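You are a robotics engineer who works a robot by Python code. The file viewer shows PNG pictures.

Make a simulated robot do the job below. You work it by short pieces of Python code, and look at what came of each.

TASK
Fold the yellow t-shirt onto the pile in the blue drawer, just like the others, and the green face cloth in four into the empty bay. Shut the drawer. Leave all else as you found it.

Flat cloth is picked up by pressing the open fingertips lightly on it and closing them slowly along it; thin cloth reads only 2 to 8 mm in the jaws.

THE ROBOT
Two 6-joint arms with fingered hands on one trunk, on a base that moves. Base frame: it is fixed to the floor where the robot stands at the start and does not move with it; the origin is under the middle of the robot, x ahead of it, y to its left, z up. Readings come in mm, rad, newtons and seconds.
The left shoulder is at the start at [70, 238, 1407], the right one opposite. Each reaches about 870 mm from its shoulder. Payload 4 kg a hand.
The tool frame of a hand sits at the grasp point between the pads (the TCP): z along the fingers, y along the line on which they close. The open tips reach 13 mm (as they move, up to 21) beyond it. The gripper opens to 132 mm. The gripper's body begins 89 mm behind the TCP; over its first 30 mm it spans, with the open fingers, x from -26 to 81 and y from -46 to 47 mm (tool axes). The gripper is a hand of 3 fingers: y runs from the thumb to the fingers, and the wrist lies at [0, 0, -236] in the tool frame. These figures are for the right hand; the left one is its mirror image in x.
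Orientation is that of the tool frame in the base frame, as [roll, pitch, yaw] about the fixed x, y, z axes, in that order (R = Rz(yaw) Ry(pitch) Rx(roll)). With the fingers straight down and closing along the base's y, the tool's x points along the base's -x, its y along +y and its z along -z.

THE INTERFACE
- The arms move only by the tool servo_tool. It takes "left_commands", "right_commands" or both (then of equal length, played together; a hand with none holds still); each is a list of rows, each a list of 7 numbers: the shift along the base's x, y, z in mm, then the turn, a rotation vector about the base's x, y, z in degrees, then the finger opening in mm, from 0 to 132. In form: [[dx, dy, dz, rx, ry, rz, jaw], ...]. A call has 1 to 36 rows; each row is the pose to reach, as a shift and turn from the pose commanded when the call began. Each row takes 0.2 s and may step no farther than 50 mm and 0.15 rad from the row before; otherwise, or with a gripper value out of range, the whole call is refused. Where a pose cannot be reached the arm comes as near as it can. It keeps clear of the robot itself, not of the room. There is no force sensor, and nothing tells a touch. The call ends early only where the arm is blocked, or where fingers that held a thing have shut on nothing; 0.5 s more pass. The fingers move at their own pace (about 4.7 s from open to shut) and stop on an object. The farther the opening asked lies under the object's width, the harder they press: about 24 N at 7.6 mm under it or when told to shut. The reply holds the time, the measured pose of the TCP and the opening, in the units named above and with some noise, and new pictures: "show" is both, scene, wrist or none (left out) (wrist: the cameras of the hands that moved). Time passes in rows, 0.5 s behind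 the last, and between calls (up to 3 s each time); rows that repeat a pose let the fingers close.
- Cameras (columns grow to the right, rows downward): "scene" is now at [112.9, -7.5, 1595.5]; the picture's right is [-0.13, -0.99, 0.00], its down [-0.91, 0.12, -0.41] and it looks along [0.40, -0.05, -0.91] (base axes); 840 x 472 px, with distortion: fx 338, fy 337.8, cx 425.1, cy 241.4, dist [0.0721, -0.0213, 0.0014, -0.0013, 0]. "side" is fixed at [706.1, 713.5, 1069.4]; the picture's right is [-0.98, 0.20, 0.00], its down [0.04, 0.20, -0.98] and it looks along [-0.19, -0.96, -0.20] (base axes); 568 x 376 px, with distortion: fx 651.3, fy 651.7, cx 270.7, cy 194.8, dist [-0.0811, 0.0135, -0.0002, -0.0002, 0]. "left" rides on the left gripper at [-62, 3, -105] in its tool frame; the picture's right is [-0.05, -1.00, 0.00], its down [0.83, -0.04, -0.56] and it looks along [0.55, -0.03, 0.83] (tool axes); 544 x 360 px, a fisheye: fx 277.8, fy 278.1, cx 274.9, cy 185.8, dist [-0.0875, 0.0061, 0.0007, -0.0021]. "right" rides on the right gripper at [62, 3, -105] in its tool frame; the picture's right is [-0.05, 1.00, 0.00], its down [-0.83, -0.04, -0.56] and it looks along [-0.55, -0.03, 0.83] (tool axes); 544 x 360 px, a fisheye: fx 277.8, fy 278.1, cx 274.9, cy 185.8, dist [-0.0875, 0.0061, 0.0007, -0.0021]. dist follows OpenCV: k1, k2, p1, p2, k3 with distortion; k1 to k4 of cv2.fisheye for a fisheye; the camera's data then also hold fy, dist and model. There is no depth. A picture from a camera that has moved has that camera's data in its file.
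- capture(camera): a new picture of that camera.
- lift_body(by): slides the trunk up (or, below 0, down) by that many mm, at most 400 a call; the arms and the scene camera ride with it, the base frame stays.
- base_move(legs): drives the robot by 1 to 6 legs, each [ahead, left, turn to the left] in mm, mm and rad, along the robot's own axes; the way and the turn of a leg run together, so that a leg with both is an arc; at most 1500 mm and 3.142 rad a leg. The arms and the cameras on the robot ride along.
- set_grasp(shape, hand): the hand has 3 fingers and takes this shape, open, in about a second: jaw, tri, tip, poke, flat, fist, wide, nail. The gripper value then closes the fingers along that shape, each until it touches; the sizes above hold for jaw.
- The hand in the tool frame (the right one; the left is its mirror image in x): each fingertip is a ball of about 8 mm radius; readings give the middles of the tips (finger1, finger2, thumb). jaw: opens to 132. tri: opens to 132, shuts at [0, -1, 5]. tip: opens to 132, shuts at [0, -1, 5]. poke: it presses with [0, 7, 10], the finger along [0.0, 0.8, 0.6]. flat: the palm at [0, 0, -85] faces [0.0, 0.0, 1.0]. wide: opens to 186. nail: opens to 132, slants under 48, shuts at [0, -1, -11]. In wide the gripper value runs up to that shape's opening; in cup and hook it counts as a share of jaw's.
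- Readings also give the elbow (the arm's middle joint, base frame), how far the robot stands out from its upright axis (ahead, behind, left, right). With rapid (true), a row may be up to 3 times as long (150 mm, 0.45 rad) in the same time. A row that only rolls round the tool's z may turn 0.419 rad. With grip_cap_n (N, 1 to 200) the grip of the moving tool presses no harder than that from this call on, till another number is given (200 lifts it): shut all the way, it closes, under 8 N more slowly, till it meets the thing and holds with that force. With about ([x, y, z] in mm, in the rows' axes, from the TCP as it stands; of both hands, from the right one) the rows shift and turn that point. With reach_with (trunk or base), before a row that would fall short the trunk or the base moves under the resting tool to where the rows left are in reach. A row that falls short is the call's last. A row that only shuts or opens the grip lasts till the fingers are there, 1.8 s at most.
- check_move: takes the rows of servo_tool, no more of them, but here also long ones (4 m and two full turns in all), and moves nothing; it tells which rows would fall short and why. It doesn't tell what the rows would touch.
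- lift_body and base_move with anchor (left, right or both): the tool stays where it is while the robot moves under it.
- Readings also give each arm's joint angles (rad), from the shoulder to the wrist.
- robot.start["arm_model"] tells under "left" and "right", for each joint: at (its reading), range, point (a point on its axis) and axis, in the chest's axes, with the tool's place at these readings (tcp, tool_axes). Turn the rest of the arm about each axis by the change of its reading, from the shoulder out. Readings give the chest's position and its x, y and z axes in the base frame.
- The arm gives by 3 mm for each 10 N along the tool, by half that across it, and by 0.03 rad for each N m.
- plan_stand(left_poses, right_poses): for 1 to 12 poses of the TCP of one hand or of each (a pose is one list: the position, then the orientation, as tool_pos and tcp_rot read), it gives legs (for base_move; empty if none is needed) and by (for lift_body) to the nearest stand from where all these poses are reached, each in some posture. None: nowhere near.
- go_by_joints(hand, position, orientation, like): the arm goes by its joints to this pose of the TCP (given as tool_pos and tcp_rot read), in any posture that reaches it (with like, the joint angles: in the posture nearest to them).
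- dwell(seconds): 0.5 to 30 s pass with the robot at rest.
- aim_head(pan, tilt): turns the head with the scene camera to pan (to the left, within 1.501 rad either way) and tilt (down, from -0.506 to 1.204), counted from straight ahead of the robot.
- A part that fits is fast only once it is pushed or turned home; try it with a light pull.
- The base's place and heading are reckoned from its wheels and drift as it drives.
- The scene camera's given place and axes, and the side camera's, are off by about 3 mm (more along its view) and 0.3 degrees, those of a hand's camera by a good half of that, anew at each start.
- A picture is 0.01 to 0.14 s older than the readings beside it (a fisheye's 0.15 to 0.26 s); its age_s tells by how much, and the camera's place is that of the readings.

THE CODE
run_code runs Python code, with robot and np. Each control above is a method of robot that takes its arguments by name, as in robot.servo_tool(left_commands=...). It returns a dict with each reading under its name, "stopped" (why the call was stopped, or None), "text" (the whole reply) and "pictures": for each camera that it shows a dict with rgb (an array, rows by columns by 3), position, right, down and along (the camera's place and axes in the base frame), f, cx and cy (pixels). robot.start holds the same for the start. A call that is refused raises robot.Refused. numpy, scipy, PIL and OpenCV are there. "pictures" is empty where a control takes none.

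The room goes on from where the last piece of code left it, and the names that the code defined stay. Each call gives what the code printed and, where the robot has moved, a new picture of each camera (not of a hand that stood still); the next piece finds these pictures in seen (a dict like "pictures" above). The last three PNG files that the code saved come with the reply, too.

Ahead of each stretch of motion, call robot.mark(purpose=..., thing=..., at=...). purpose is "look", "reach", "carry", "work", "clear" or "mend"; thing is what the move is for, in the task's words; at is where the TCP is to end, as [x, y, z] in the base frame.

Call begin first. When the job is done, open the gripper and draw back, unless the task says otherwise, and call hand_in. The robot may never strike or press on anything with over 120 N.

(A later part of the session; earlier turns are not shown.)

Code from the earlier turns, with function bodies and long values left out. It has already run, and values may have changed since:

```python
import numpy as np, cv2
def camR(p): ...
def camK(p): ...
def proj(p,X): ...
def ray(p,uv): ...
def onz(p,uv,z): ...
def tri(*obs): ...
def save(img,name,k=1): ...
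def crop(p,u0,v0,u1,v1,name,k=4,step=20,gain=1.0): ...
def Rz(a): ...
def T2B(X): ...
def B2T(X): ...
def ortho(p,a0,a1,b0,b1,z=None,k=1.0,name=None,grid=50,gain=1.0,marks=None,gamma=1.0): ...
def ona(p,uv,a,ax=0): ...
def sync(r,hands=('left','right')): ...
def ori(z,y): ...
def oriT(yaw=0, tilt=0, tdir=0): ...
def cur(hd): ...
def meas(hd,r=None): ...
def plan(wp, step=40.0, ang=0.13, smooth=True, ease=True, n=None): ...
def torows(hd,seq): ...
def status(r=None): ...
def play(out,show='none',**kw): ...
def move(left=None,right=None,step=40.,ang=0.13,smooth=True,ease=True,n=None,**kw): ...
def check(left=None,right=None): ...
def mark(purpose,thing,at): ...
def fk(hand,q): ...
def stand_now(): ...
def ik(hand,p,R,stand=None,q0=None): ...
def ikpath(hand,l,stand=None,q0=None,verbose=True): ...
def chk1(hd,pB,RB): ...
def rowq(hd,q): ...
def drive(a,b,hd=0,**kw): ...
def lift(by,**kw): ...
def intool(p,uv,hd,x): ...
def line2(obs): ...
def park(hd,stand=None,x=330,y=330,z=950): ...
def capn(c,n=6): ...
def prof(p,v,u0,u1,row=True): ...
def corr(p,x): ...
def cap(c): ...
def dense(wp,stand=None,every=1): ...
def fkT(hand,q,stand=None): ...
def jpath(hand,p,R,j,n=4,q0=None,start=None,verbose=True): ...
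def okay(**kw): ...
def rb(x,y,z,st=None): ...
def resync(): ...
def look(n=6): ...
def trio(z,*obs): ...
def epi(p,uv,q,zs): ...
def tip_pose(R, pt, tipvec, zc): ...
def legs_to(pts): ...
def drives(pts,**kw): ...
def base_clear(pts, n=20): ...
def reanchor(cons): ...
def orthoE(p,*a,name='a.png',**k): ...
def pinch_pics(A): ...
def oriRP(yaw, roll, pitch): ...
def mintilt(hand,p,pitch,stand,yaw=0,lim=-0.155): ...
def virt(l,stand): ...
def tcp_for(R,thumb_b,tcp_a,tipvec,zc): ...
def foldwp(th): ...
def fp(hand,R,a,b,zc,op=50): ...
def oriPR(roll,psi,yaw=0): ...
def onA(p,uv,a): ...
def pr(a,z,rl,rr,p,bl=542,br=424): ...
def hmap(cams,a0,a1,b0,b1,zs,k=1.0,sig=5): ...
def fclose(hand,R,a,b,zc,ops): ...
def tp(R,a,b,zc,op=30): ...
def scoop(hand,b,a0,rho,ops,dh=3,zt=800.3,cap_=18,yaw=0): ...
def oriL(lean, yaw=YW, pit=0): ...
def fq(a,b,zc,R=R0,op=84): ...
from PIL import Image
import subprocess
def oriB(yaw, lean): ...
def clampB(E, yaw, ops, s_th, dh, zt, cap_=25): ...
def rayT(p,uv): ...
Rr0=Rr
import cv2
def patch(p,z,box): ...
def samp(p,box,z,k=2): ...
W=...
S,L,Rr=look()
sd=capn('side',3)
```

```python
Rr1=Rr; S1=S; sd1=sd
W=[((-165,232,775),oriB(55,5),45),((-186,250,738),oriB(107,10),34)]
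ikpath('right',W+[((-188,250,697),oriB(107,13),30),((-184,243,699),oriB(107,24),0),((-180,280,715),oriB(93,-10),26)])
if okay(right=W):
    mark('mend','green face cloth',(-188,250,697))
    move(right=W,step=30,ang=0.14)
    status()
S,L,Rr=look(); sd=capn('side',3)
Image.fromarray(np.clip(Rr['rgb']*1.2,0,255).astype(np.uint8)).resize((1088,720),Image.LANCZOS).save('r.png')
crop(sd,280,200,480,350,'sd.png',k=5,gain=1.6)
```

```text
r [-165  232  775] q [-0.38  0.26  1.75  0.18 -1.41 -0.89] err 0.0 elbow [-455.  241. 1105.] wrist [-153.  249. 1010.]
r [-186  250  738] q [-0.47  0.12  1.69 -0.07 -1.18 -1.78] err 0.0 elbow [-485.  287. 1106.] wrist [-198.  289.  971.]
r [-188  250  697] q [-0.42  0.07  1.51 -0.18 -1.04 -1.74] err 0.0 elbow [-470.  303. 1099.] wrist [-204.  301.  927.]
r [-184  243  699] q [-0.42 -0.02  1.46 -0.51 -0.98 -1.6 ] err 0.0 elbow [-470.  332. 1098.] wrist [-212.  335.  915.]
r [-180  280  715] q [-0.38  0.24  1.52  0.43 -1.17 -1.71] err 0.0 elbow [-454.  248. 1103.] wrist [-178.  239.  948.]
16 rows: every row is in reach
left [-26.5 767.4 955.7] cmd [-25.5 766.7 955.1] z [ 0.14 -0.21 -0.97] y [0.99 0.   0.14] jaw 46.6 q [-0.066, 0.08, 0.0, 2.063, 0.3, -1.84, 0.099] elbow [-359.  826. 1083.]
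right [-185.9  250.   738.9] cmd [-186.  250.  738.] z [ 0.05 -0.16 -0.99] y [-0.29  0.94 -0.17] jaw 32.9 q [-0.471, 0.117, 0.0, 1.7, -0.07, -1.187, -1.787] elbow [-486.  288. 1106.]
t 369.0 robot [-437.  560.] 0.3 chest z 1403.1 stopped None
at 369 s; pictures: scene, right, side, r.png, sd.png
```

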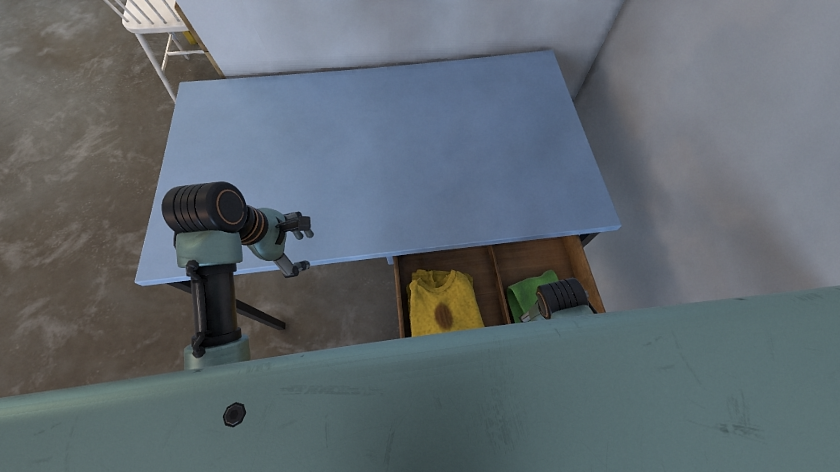

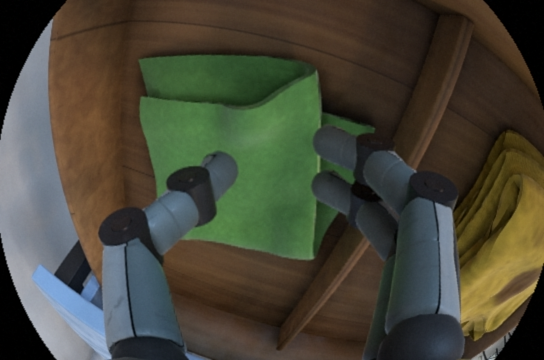

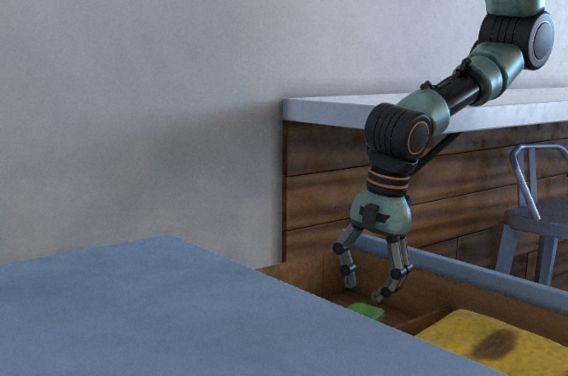

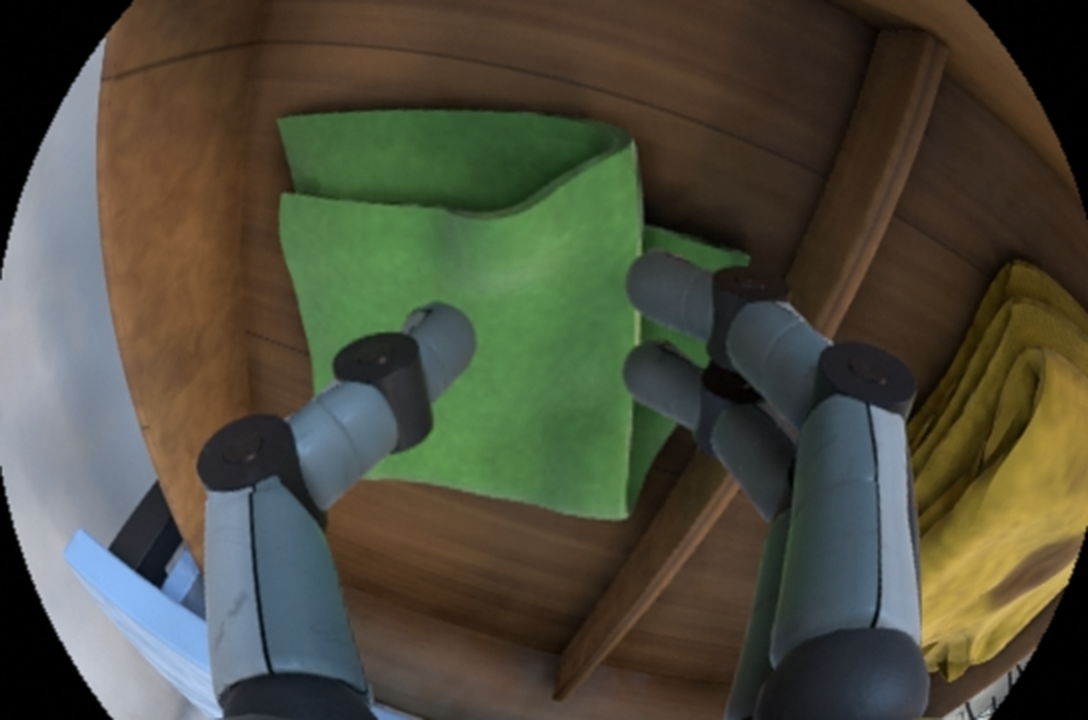

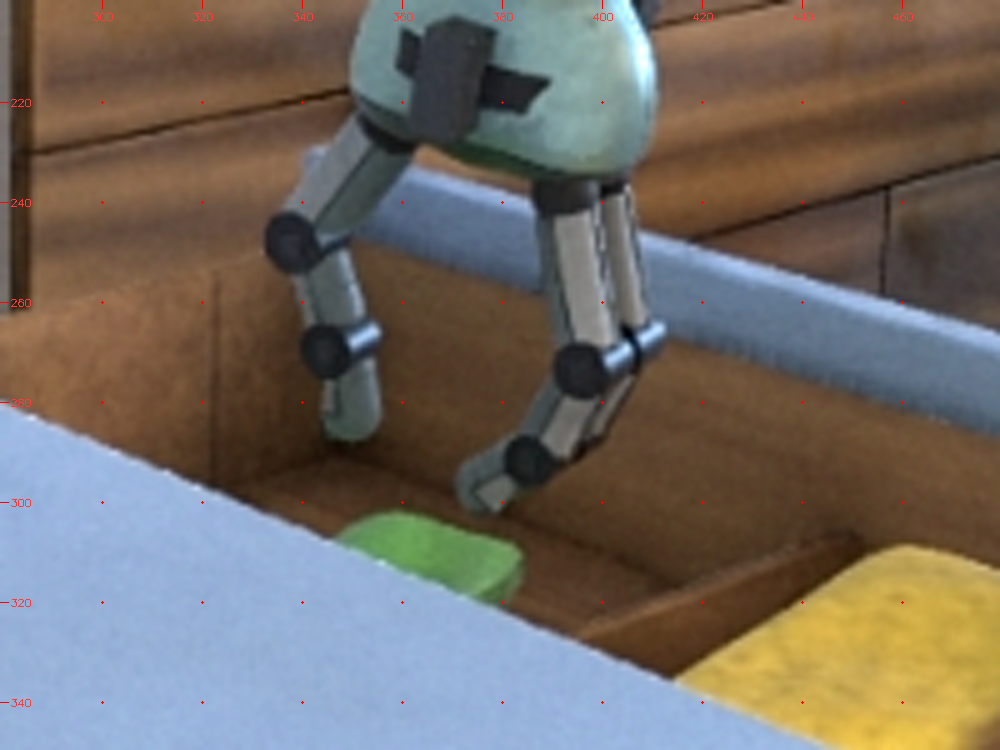

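```python
Rr2=Rr
P=[('inner-top right corner',(220.5,184),(139.5,60)),('outer-top right corner',(240.5,179.5),(141.5,97)),('top fold corner',(171.5,69),(316.5,70)),('bottom fold corner',(199.5,12),(374,128)),('divider front top right',(97,22),(440,15)),('hinge left',(340,4),(314,259))]
for nm,u1,u2 in P:
    X,e=tri((Rr1,u1),(Rr2,u2)); print(nm,B2T(X).round(1),e)
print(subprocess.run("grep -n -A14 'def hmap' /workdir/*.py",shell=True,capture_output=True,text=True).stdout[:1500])
def samp2(p,box,z,k=2):
    a=np.arange(box[0],box[1],1/k); b=np.arange(box[2],box[3],1/k); A,B=np.meshgrid(a,b,indexing='ij')
    X=T2B(np.stack([A.ravel(),B.ravel(),np.full(A.size,z)],1)); uv=proj(p,X)
    if isinstance(uv,tuple): uv=uv[0]
    uv=np.array(uv)[:,:2].reshape(*A.shape,2).astype(np.float32)
    g=cv2.remap(p['rgb'].astype(np.float32)[...,1],uv[...,0],uv[...,1],cv2.INTER_CUBIC)
    return cv2.GaussianBlur(g,(0,0),1.2)-cv2.GaussianBlur(g,(0,0),5)
box=(-240,-80,130,310); zs=np.arange(660,720,1.)
C=[]
for z in zs:
    g1=samp2(Rr1,box,z); g2=samp2(Rr2,box,z); G=lambda x: cv2.GaussianBlur(x,(0,0),11)
    C.append(G(g1*g2)/np.sqrt(G(g1*g1)*G(g2*g2)+1e-9))
C=np.array(C); H=zs[C.argmax(0)]; Q=C.max(0)
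bs=list(range(300,135,-10)); print('    b',*['%4d'%b for b in bs])
for a in range(-100,-235,-10):
    print('%5d'%a,*[('%4d'%H[(a+240)*2,(b-130)*2] if Q[(a+240)*2,(b-130)*2]>0.45 else '   .') for b in bs])
```

```text
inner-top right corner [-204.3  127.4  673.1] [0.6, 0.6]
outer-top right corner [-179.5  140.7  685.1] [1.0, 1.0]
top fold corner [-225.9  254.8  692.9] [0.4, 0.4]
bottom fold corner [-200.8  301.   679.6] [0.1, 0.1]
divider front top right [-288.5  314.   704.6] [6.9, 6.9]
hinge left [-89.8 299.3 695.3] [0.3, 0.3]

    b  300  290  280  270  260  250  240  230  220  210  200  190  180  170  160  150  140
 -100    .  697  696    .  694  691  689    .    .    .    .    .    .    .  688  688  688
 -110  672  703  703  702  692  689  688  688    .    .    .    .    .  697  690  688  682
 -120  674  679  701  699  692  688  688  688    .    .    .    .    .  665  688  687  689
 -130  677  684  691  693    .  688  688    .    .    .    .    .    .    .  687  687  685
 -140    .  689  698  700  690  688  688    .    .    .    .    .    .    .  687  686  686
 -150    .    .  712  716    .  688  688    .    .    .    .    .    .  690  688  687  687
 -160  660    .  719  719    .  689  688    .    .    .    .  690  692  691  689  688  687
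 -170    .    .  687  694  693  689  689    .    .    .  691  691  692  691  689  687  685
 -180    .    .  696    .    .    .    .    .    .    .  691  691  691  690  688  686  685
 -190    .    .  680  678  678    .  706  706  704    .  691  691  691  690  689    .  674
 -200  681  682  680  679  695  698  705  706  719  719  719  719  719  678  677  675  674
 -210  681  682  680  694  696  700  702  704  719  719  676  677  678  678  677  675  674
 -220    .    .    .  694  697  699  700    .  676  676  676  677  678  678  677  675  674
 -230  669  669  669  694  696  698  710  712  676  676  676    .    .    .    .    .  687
at 369 s; pictures: none, as the robot has not moved
```

```python
def clampF(E,yaw,ops,s_f,leans,zf):
    u=Rz(np.radians(yaw))[:2,0]; out=[]
    for op,s,l,z in zip(ops,s_f,leans,zf):
        R=oriB(yaw,l); out.append((tip_pose(R,np.array(E,float)+u*s,[0,op/2+8,5],z),R,op))
    return out
ops=[33,28,23,18,13,8,0]
rows=clampF((-193,268),107,ops,[10.5,5,0,-4.5,-9,-13,-19],[18,22,25,25,25,25,25],[681,680.5,680.5,681,682,683.5,685.5])
for p,R,j in rows:
    d=j/2+8
    print(j,p.round(1),'finger',(p+R@[0,d,5]).round(1),'thumb',(p+R@[0,-d-.5,4]).round(1))
p0,R0,j0=rows[0]
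W=[(p0+[0,1,16],R0,j0),(p0,R0,j0)]
if okay(right=W+rows[1:]):
    move(right=W,step=18)
    status()
S,L,Rr=look(); sd=capn('side',3)
Image.fromarray(np.clip(Rr['rgb']*1.2,0,255).astype(np.uint8)).resize((1088,720),Image.LANCZOS).save('r.png')
crop(sd,280,200,480,350,'sd.png',k=5,gain=1.6)
```

```text
33 [-189.7  257.2  701.3] finger [-196.1  278.   689. ] thumb [-182.4  233.3  705.2]
28 [-189.   255.1  701.4] finger [-194.5  272.8  688.5] thumb [-182.5  233.7  706.1]
23 [-188.5  253.1  701.3] finger [-193.   268.   688.5] thumb [-182.7  234.2  706.1]
18 [-187.8  251.   700.7] finger [-191.7  263.7  689. ] thumb [-182.7  234.2  704.5]
13 [-187.1  248.8  700.7] finger [-190.4  259.4  690. ] thumb [-182.7  234.2  703.4]
8 [-186.6  247.2  701.1] finger [-189.2  255.6  691.5] thumb [-182.8  234.7  702.8]
0 [-185.9  244.9  701.4] finger [-187.4  249.8  693.5] thumb [-183.2  235.9  701.4]
4 rows: every row is in reach
left [-26.5 767.4 955.7] cmd [-25.5 766.7 955.1] z [ 0.14 -0.21 -0.97] y [0.99 0.   0.14] jaw 46.6 q [-0.066, 0.08, 0.0, 2.063, 0.3, -1.84, 0.099] elbow [-359.  826. 1083.]
right [-189.9  257.6  701.6] cmd [-189.7  257.2  701.3] z [ 0.1  -0.3  -0.95] y [-0.28  0.91 -0.31] jaw 32.9 q [-0.443, -0.005, 0.0, 1.525, -0.361, -1.012, -1.688] elbow [-477.  327. 1101.]
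t 370.3 robot [-437.  560.] 0.3 chest z 1403.1 stopped None
at 370 s; pictures: scene, right, side, r.png, sd.png
```

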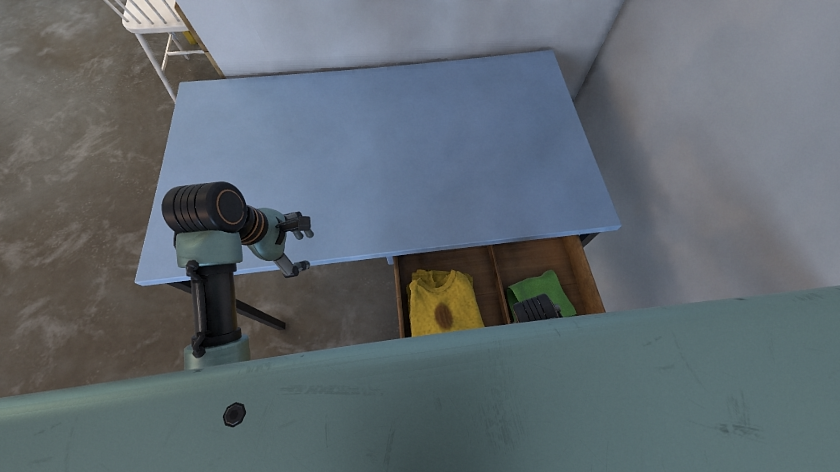

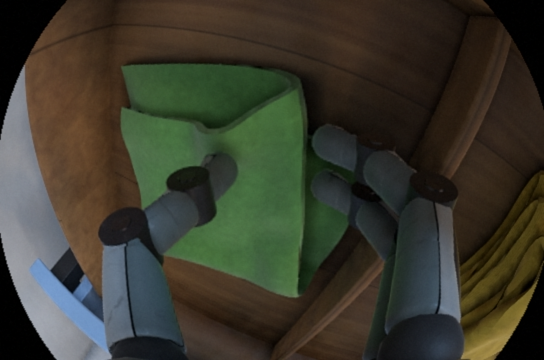

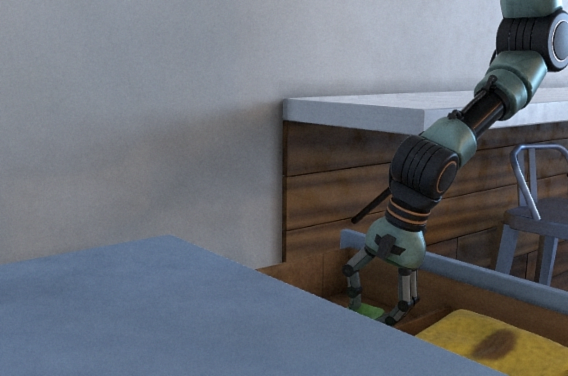

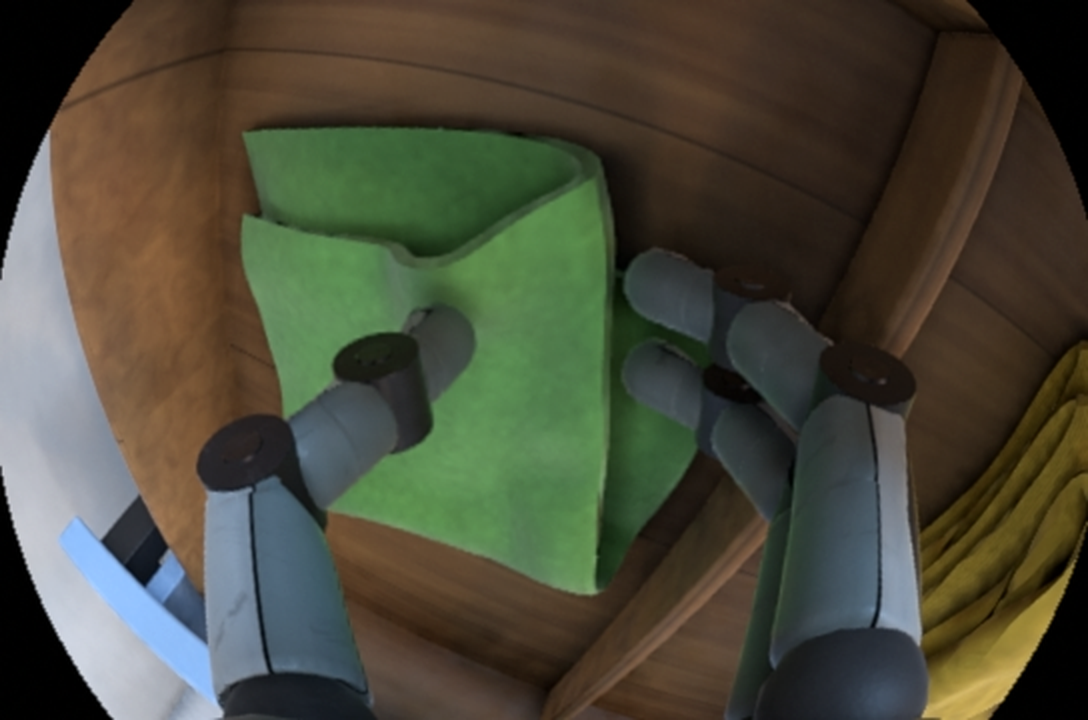

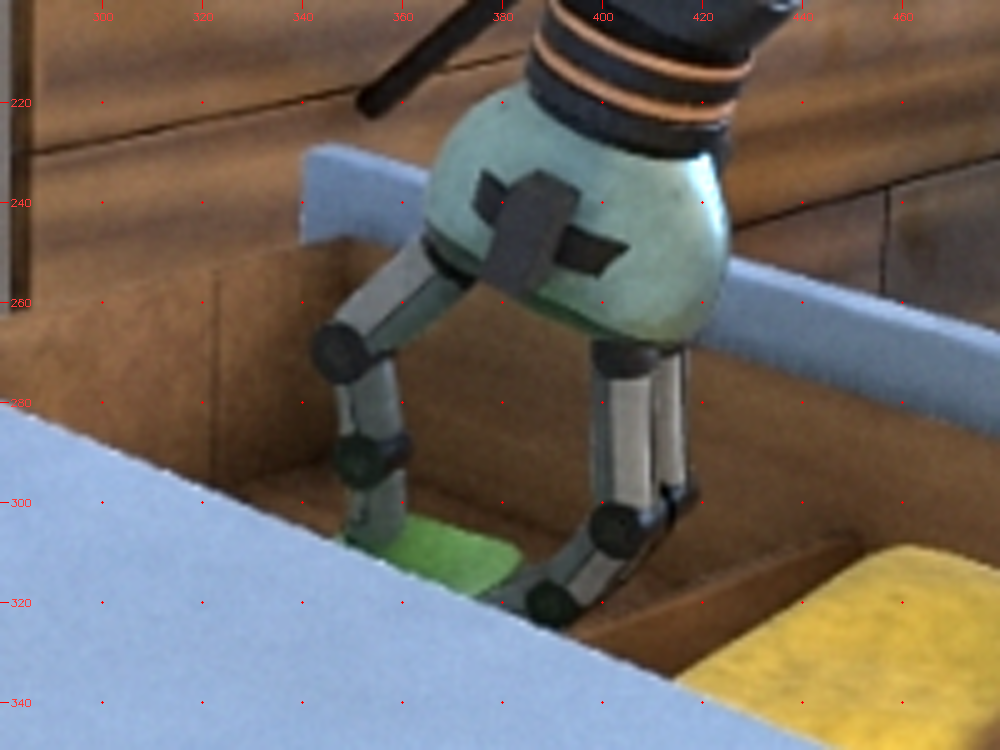

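```python
play({'right':rows[1:]+[rows[-1]]})
status()
S,L,Rr=look()
Image.fromarray(np.clip(Rr['rgb']*1.2,0,255).astype(np.uint8)).resize((1088,720),Image.LANCZOS).save('r.png')
ortho(Rr,-300,-30,90,360,z=682,k=3,name='o1.png',gain=1.2)
```

```text
left [-26.5 767.7 955.7] cmd [-25.5 766.7 955.1] z [ 0.14 -0.21 -0.97] y [0.99 0.   0.14] jaw 46.6 q [-0.066, 0.08, 0.0, 2.063, 0.3, -1.84, 0.099] elbow [-359.  826. 1083.]
right [-186.   245.3  702.2] cmd [-185.9  244.9  701.4] z [ 0.12 -0.4  -0.91] y [-0.27  0.87 -0.42] jaw 0.0 q [-0.435, -0.037, 0.0, 1.485, -0.539, -0.977, -1.595] elbow [-475.  337. 1100.]
t 372.2 robot [-437.  560.] 0.3 chest z 1403.2 stopped None
at 372 s; pictures: scene, right, side, r.png, o1.png
```

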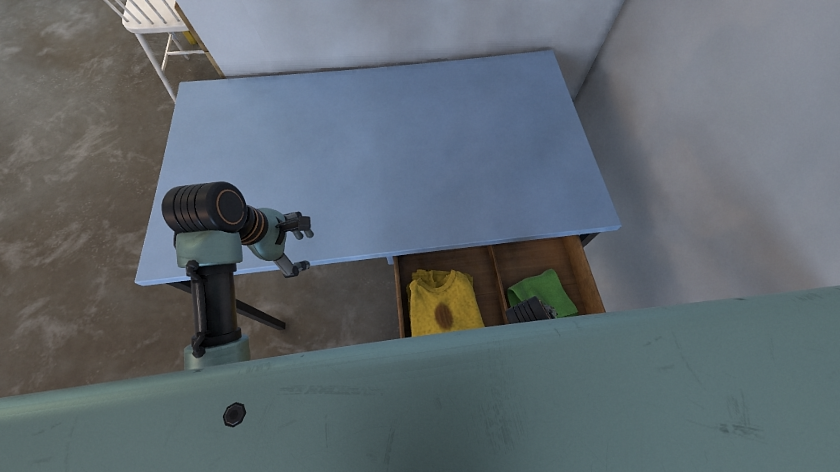

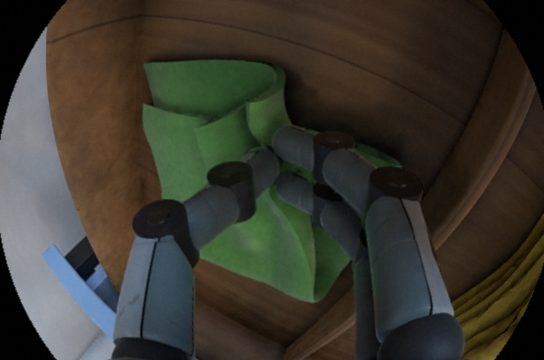

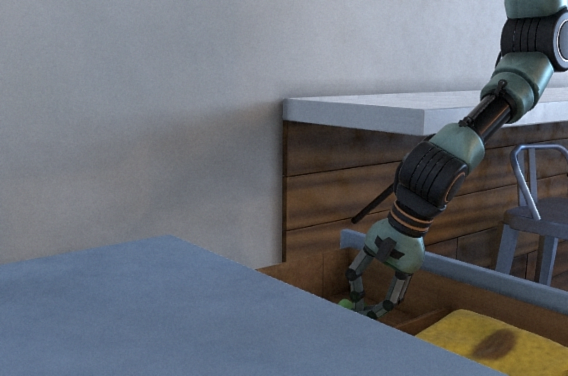

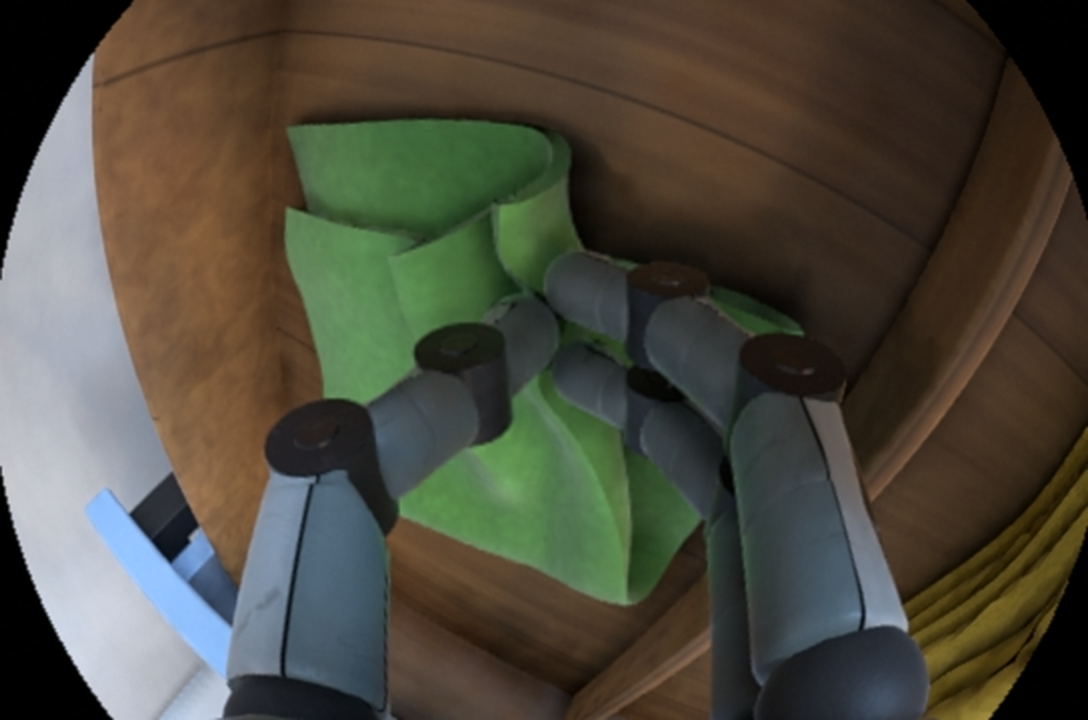

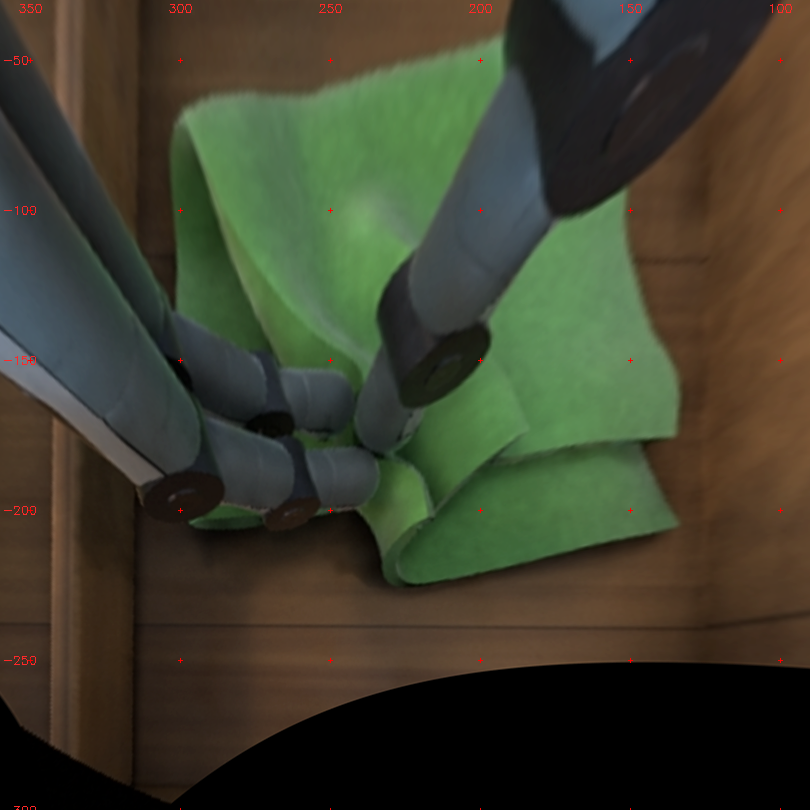

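```python
ops=[5,11,17,23,29,35,38]
r2=clampF((-193,268),107,ops,[-11,-4,1,5,8,10,10.5],[24,22,20,18,17,16,16],[685,685,686,687,688,690,692])
mark('mend','green face cloth',r2[-1][0])
play({'right':r2})
status()
S,L,Rr=look()
Image.fromarray(np.clip(Rr['rgb']*1.2,0,255).astype(np.uint8)).resize((1088,720),Image.LANCZOS).save('r.png')
ortho(Rr,-300,-30,90,360,z=688,k=3,name='o1.png',gain=1.2)
```

```text
left [-26.6 767.6 955.7] cmd [-25.5 766.7 955.1] z [ 0.14 -0.21 -0.97] y [0.99 0.   0.14] jaw 46.6 q [-0.066, 0.08, 0.0, 2.063, 0.3, -1.84, 0.099] elbow [-359.  826. 1083.]
right [-189.   255.1  712.5] cmd [-188.9  254.5  712.2] z [ 0.08 -0.26 -0.96] y [-0.28  0.92 -0.28] jaw 37.0 q [-0.456, 0.024, 0.0, 1.583, -0.283, -1.063, -1.728] elbow [-482.  318. 1103.]
t 374.1 robot [-437.  560.] 0.3 chest z 1403.2 stopped None
at 374 s; pictures: scene, right, side, r.png, o1.png
```

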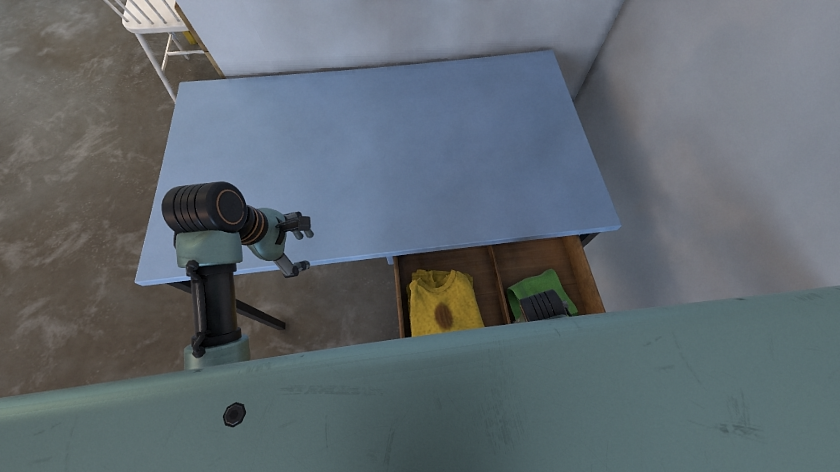

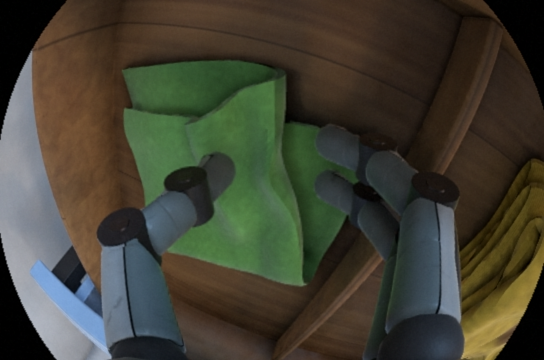

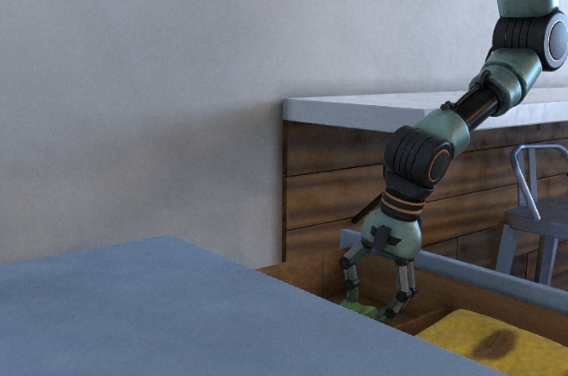

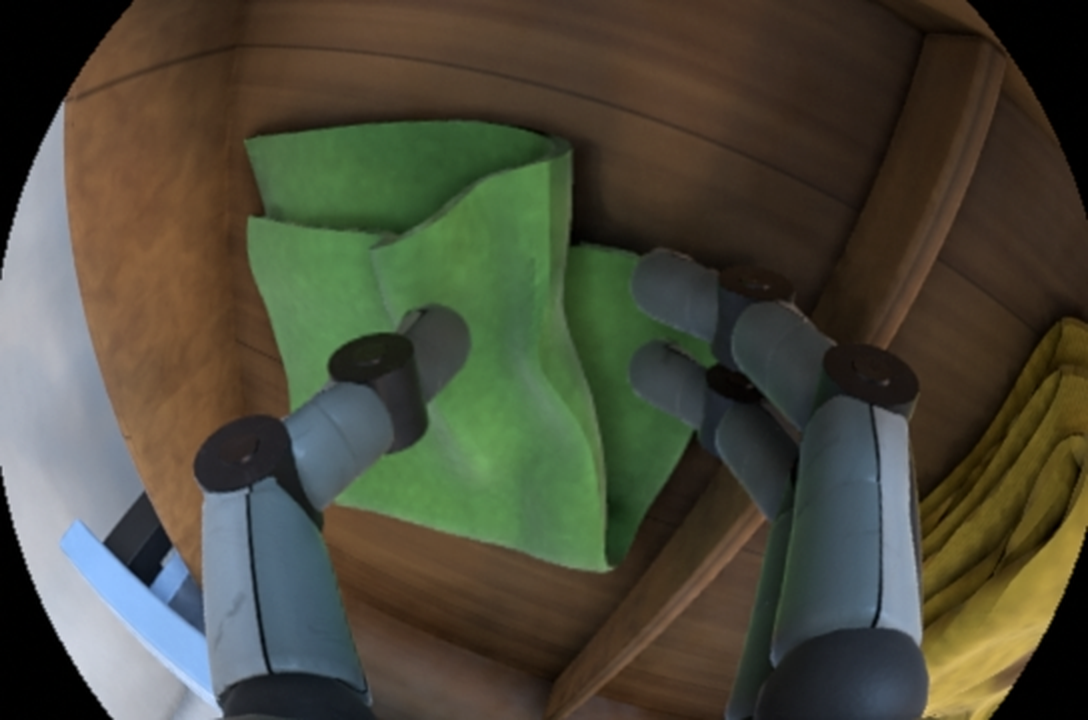

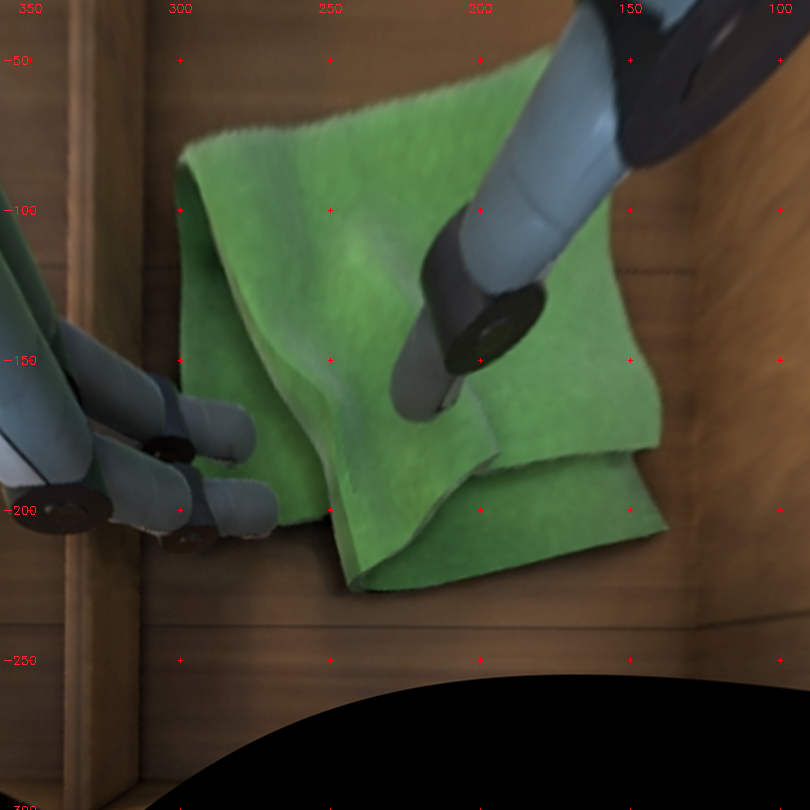

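```python
def span(F,Th):
    # F, Th: (a,b,z of the tip's bottom) for the middle of the two fingers and for the thumb
    F=np.array(F,float)+[0,0,8]; Th=np.array(Th,float)+[0,0,8]; v=F-Th; D=np.linalg.norm(v)
    yaw=np.degrees(np.arctan2(v[1],v[0])); lean=np.degrees(np.arcsin(-v[2]/D))-np.degrees(1/D)
    R=oriB(yaw,lean); op=D-16.5
    return (F-R@[0,op/2+8,5],R,op)
F=(-196,279,692)
ths=[(-180,223,711),(-179,218,709),(-178,215,704),(-178,215,699),(-179.5,220,698),(-181,225,697.5),(-182.5,230,697),(-184,235,697),(-185,240,697),(-186,244,698),(-186,245,703)]
r1=[span(F,t) for t in ths]
for p,R,j in r1: print(p.round(1),round(j,1),R[:,2].round(2))
play({'right':r1})
r2=[span(f,t) for f,t in [((-195,282,703),(-187,244,713)),((-192,286,712),(-192,240,718)),((-190,288,714),(-197,236,718)),((-189,290,714),(-201,232,717)),((-188,291,713),(-204,228,716)),((-188,292,712),(-206,223,714)),((-188,293,711),(-208,218,712)),((-188,293,710),(-210,213,710)),((-188,294,709),(-211,209,708))]]
play({'right':r2})
status()
S,L,Rr=look()
Image.fromarray(np.clip(Rr['rgb']*1.2,0,255).astype(np.uint8)).resize((1088,720),Image.LANCZOS).save('r.png')
ortho(Rr,-300,-30,90,360,z=678,k=3,name='o1.png',gain=1.2)
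```

```text
[-188.4  252.5  713.7] 44.8 [ 0.08 -0.28 -0.96]
[-187.9  249.8  712.8] 49.1 [ 0.07 -0.24 -0.97]
[-187.3  247.9  710.4] 51.1 [ 0.04 -0.16 -0.99]
[-187.2  247.6  708. ] 50.4 [ 0.02 -0.09 -1.  ]
[-187.9  250.1  707.5] 45.1 [ 0.02 -0.08 -1.  ]
[-188.7  252.6  707.2] 39.8 [ 0.02 -0.08 -1.  ]
[-189.4  255.1  707. ] 34.6 [ 0.02 -0.08 -1.  ]
[-190.2  257.6  707. ] 29.4 [ 0.02 -0.08 -1.  ]
[-190.7  260.2  707. ] 24.3 [ 0.03 -0.09 -1.  ]
[-191.2  262.3  707.4] 20.4 [ 0.04 -0.13 -0.99]
[-191.4  263.4  709.8] 20.6 [ 0.08 -0.26 -0.96]
Traceback (most recent call last):
  File "code178", line 13, in <module>
    play({'right':r2})
    ~~~~^^^^^^^^^^^^^^
Refused: row 2 steps farther than a row can; nothing moved
at 377 s; pictures: scene, right, side
```

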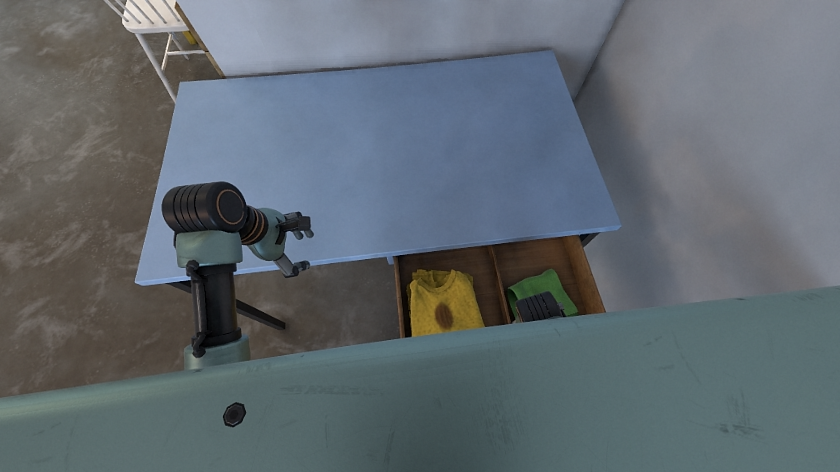

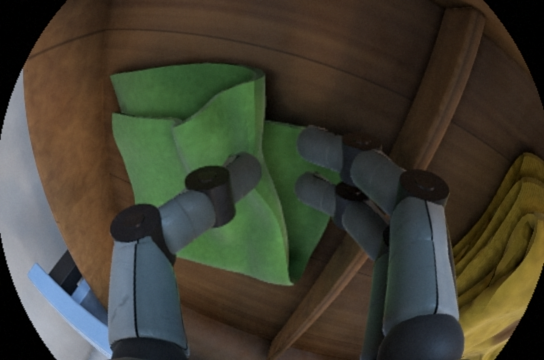

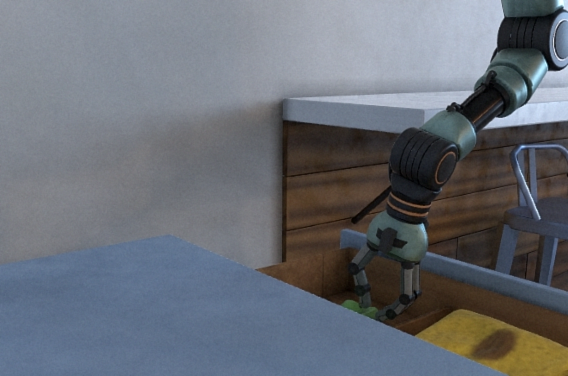

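```python
Rr3=Rr
status()
S,L,Rr=look(); sd=capn('side',4); Rr4=Rr
Image.fromarray(np.clip(Rr['rgb']*1.2,0,255).astype(np.uint8)).resize((1088,720),Image.LANCZOS).save('r.png')
crop(sd,320,270,420,340,'sd.png',k=10,gain=1.6)
ortho(Rr,-300,-30,90,360,z=688,k=3,name='o1.png',gain=1.2)
```

```text
left [-26.8 768.3 955.6] cmd [-25.5 766.7 955.1] z [ 0.14 -0.21 -0.97] y [0.99 0.   0.14] jaw 46.6 q [-0.066, 0.08, 0.0, 2.063, 0.3, -1.84, 0.099] elbow [-359.  826. 1083.]
right [-191.5  264.4  710.3] cmd [-191.4  263.4  709.8] z [ 0.08 -0.26 -0.96] y [-0.27  0.92 -0.27] jaw 19.8 q [-0.456, 0.0, 0.0, 1.574, -0.304, -1.058, -1.716] elbow [-482.  324. 1103.]
t 376.8 robot [-437.  560.] 0.3 chest z 1403.1 stopped None
at 377 s; pictures: r.png, sd.png, o1.png
```

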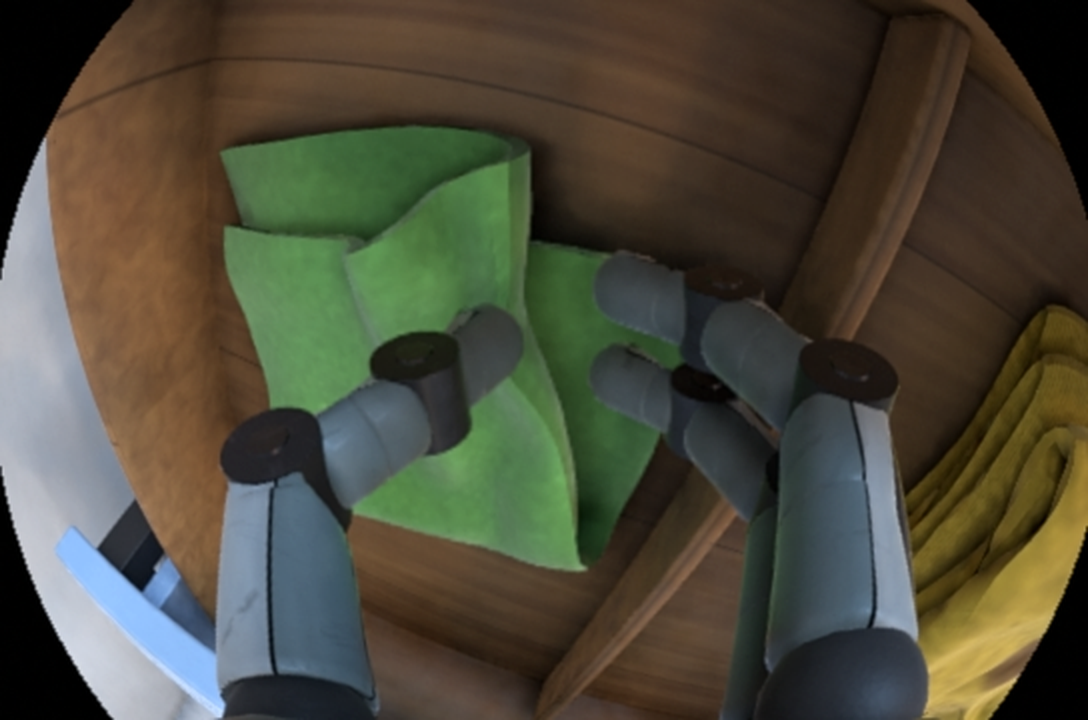

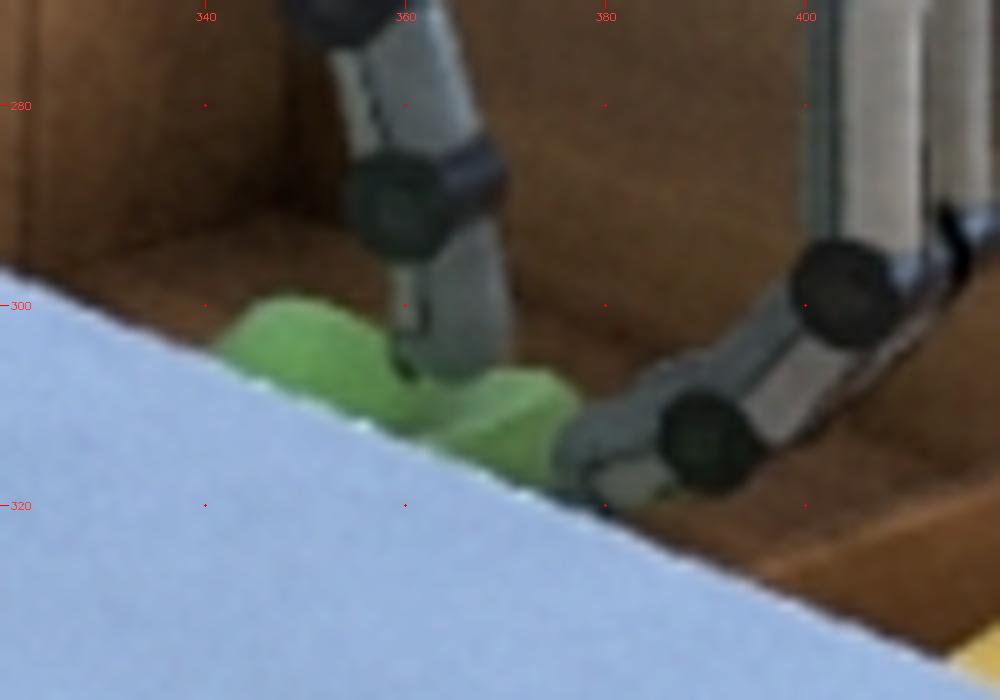

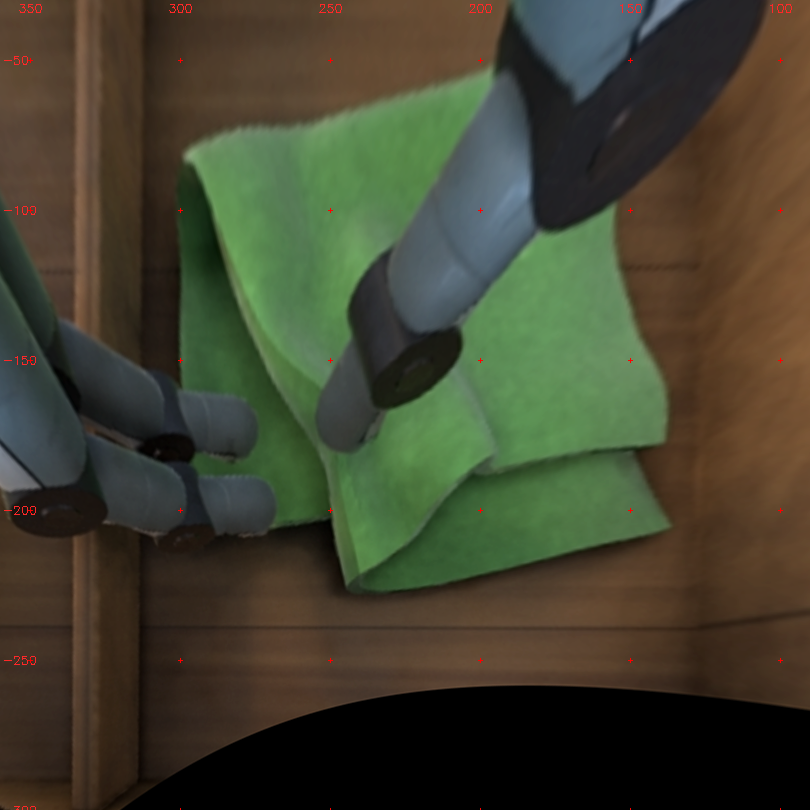

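```python
F=(-183,291,672.5); Th=(-207,195,665.5)
g=span(F,Th); print(g[0].round(1),g[2],g[1][:,2].round(2))
h=span((-183,290,702),(-210,195,702))
p,R,j=cur('right')
W=[(p+[0,0,16],oriB(100,12),32),((-196,252,728),oriB(85,6),62),h]
ikpath('right',W+[g])
if okay(right=W+[g]):
    mark('mend','green face cloth',g[0])
    move(right=W,n=12)
    status()
S,L,Rr=look(); Rr5=Rr
Image.fromarray(np.clip(Rr['rgb']*1.2,0,255).astype(np.uint8)).resize((1088,720),Image.LANCZOS).save('r.png')
ortho(Rr,-300,-30,90,360,z=676,k=3,name='o1.png',gain=1.2)
```

```text
[-195.   242.9  681.5] 82.70181449953424 [ 0.02  0.08 -1.  ]
r [-191.  263.  726.] q [-0.45  0.05  1.64 -0.18 -1.16 -1.65] err 0.0 elbow [-481.  311. 1103.] wrist [-200.  312.  957.]
r [-196  252  728] q [-0.45  0.16  1.64  0.04 -1.21 -1.43] err 0.0 elbow [-477.  276. 1105.] wrist [-194.  277.  963.]
r [-196.  243.  715.] q [-0.44  0.25  1.57  0.26 -1.14 -1.29] err 0.0 elbow [-471.  246. 1109.] wrist [-197.  240.  951.]
r [-195.  243.  682.] q [-0.38  0.26  1.4   0.37 -1.01 -1.42] err 0.0 elbow [-454.  244. 1104.] wrist [-200.  224.  917.]
7 rows: every row is in reach
left [-26.4 767.3 955.7] cmd [-25.5 766.7 955.1] z [ 0.14 -0.21 -0.97] y [0.99 0.   0.14] jaw 46.6 q [-0.066, 0.08, 0.0, 2.063, 0.3, -1.84, 0.099] elbow [-359.  826. 1083.]
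right [-196.2  242.8  715. ] cmd [-196.4  242.7  714.5] z [ 0.    0.01 -1.  ] y [0.27 0.96 0.01] jaw 80.4 q [-0.442, 0.244, 0.0, 1.585, 0.25, -1.136, -1.295] elbow [-473.  248. 1110.]
t 379.5 robot [-437.  560.] 0.3 chest z 1403.1 stopped None
at 380 s; pictures: scene, right, side, r.png, o1.png
```

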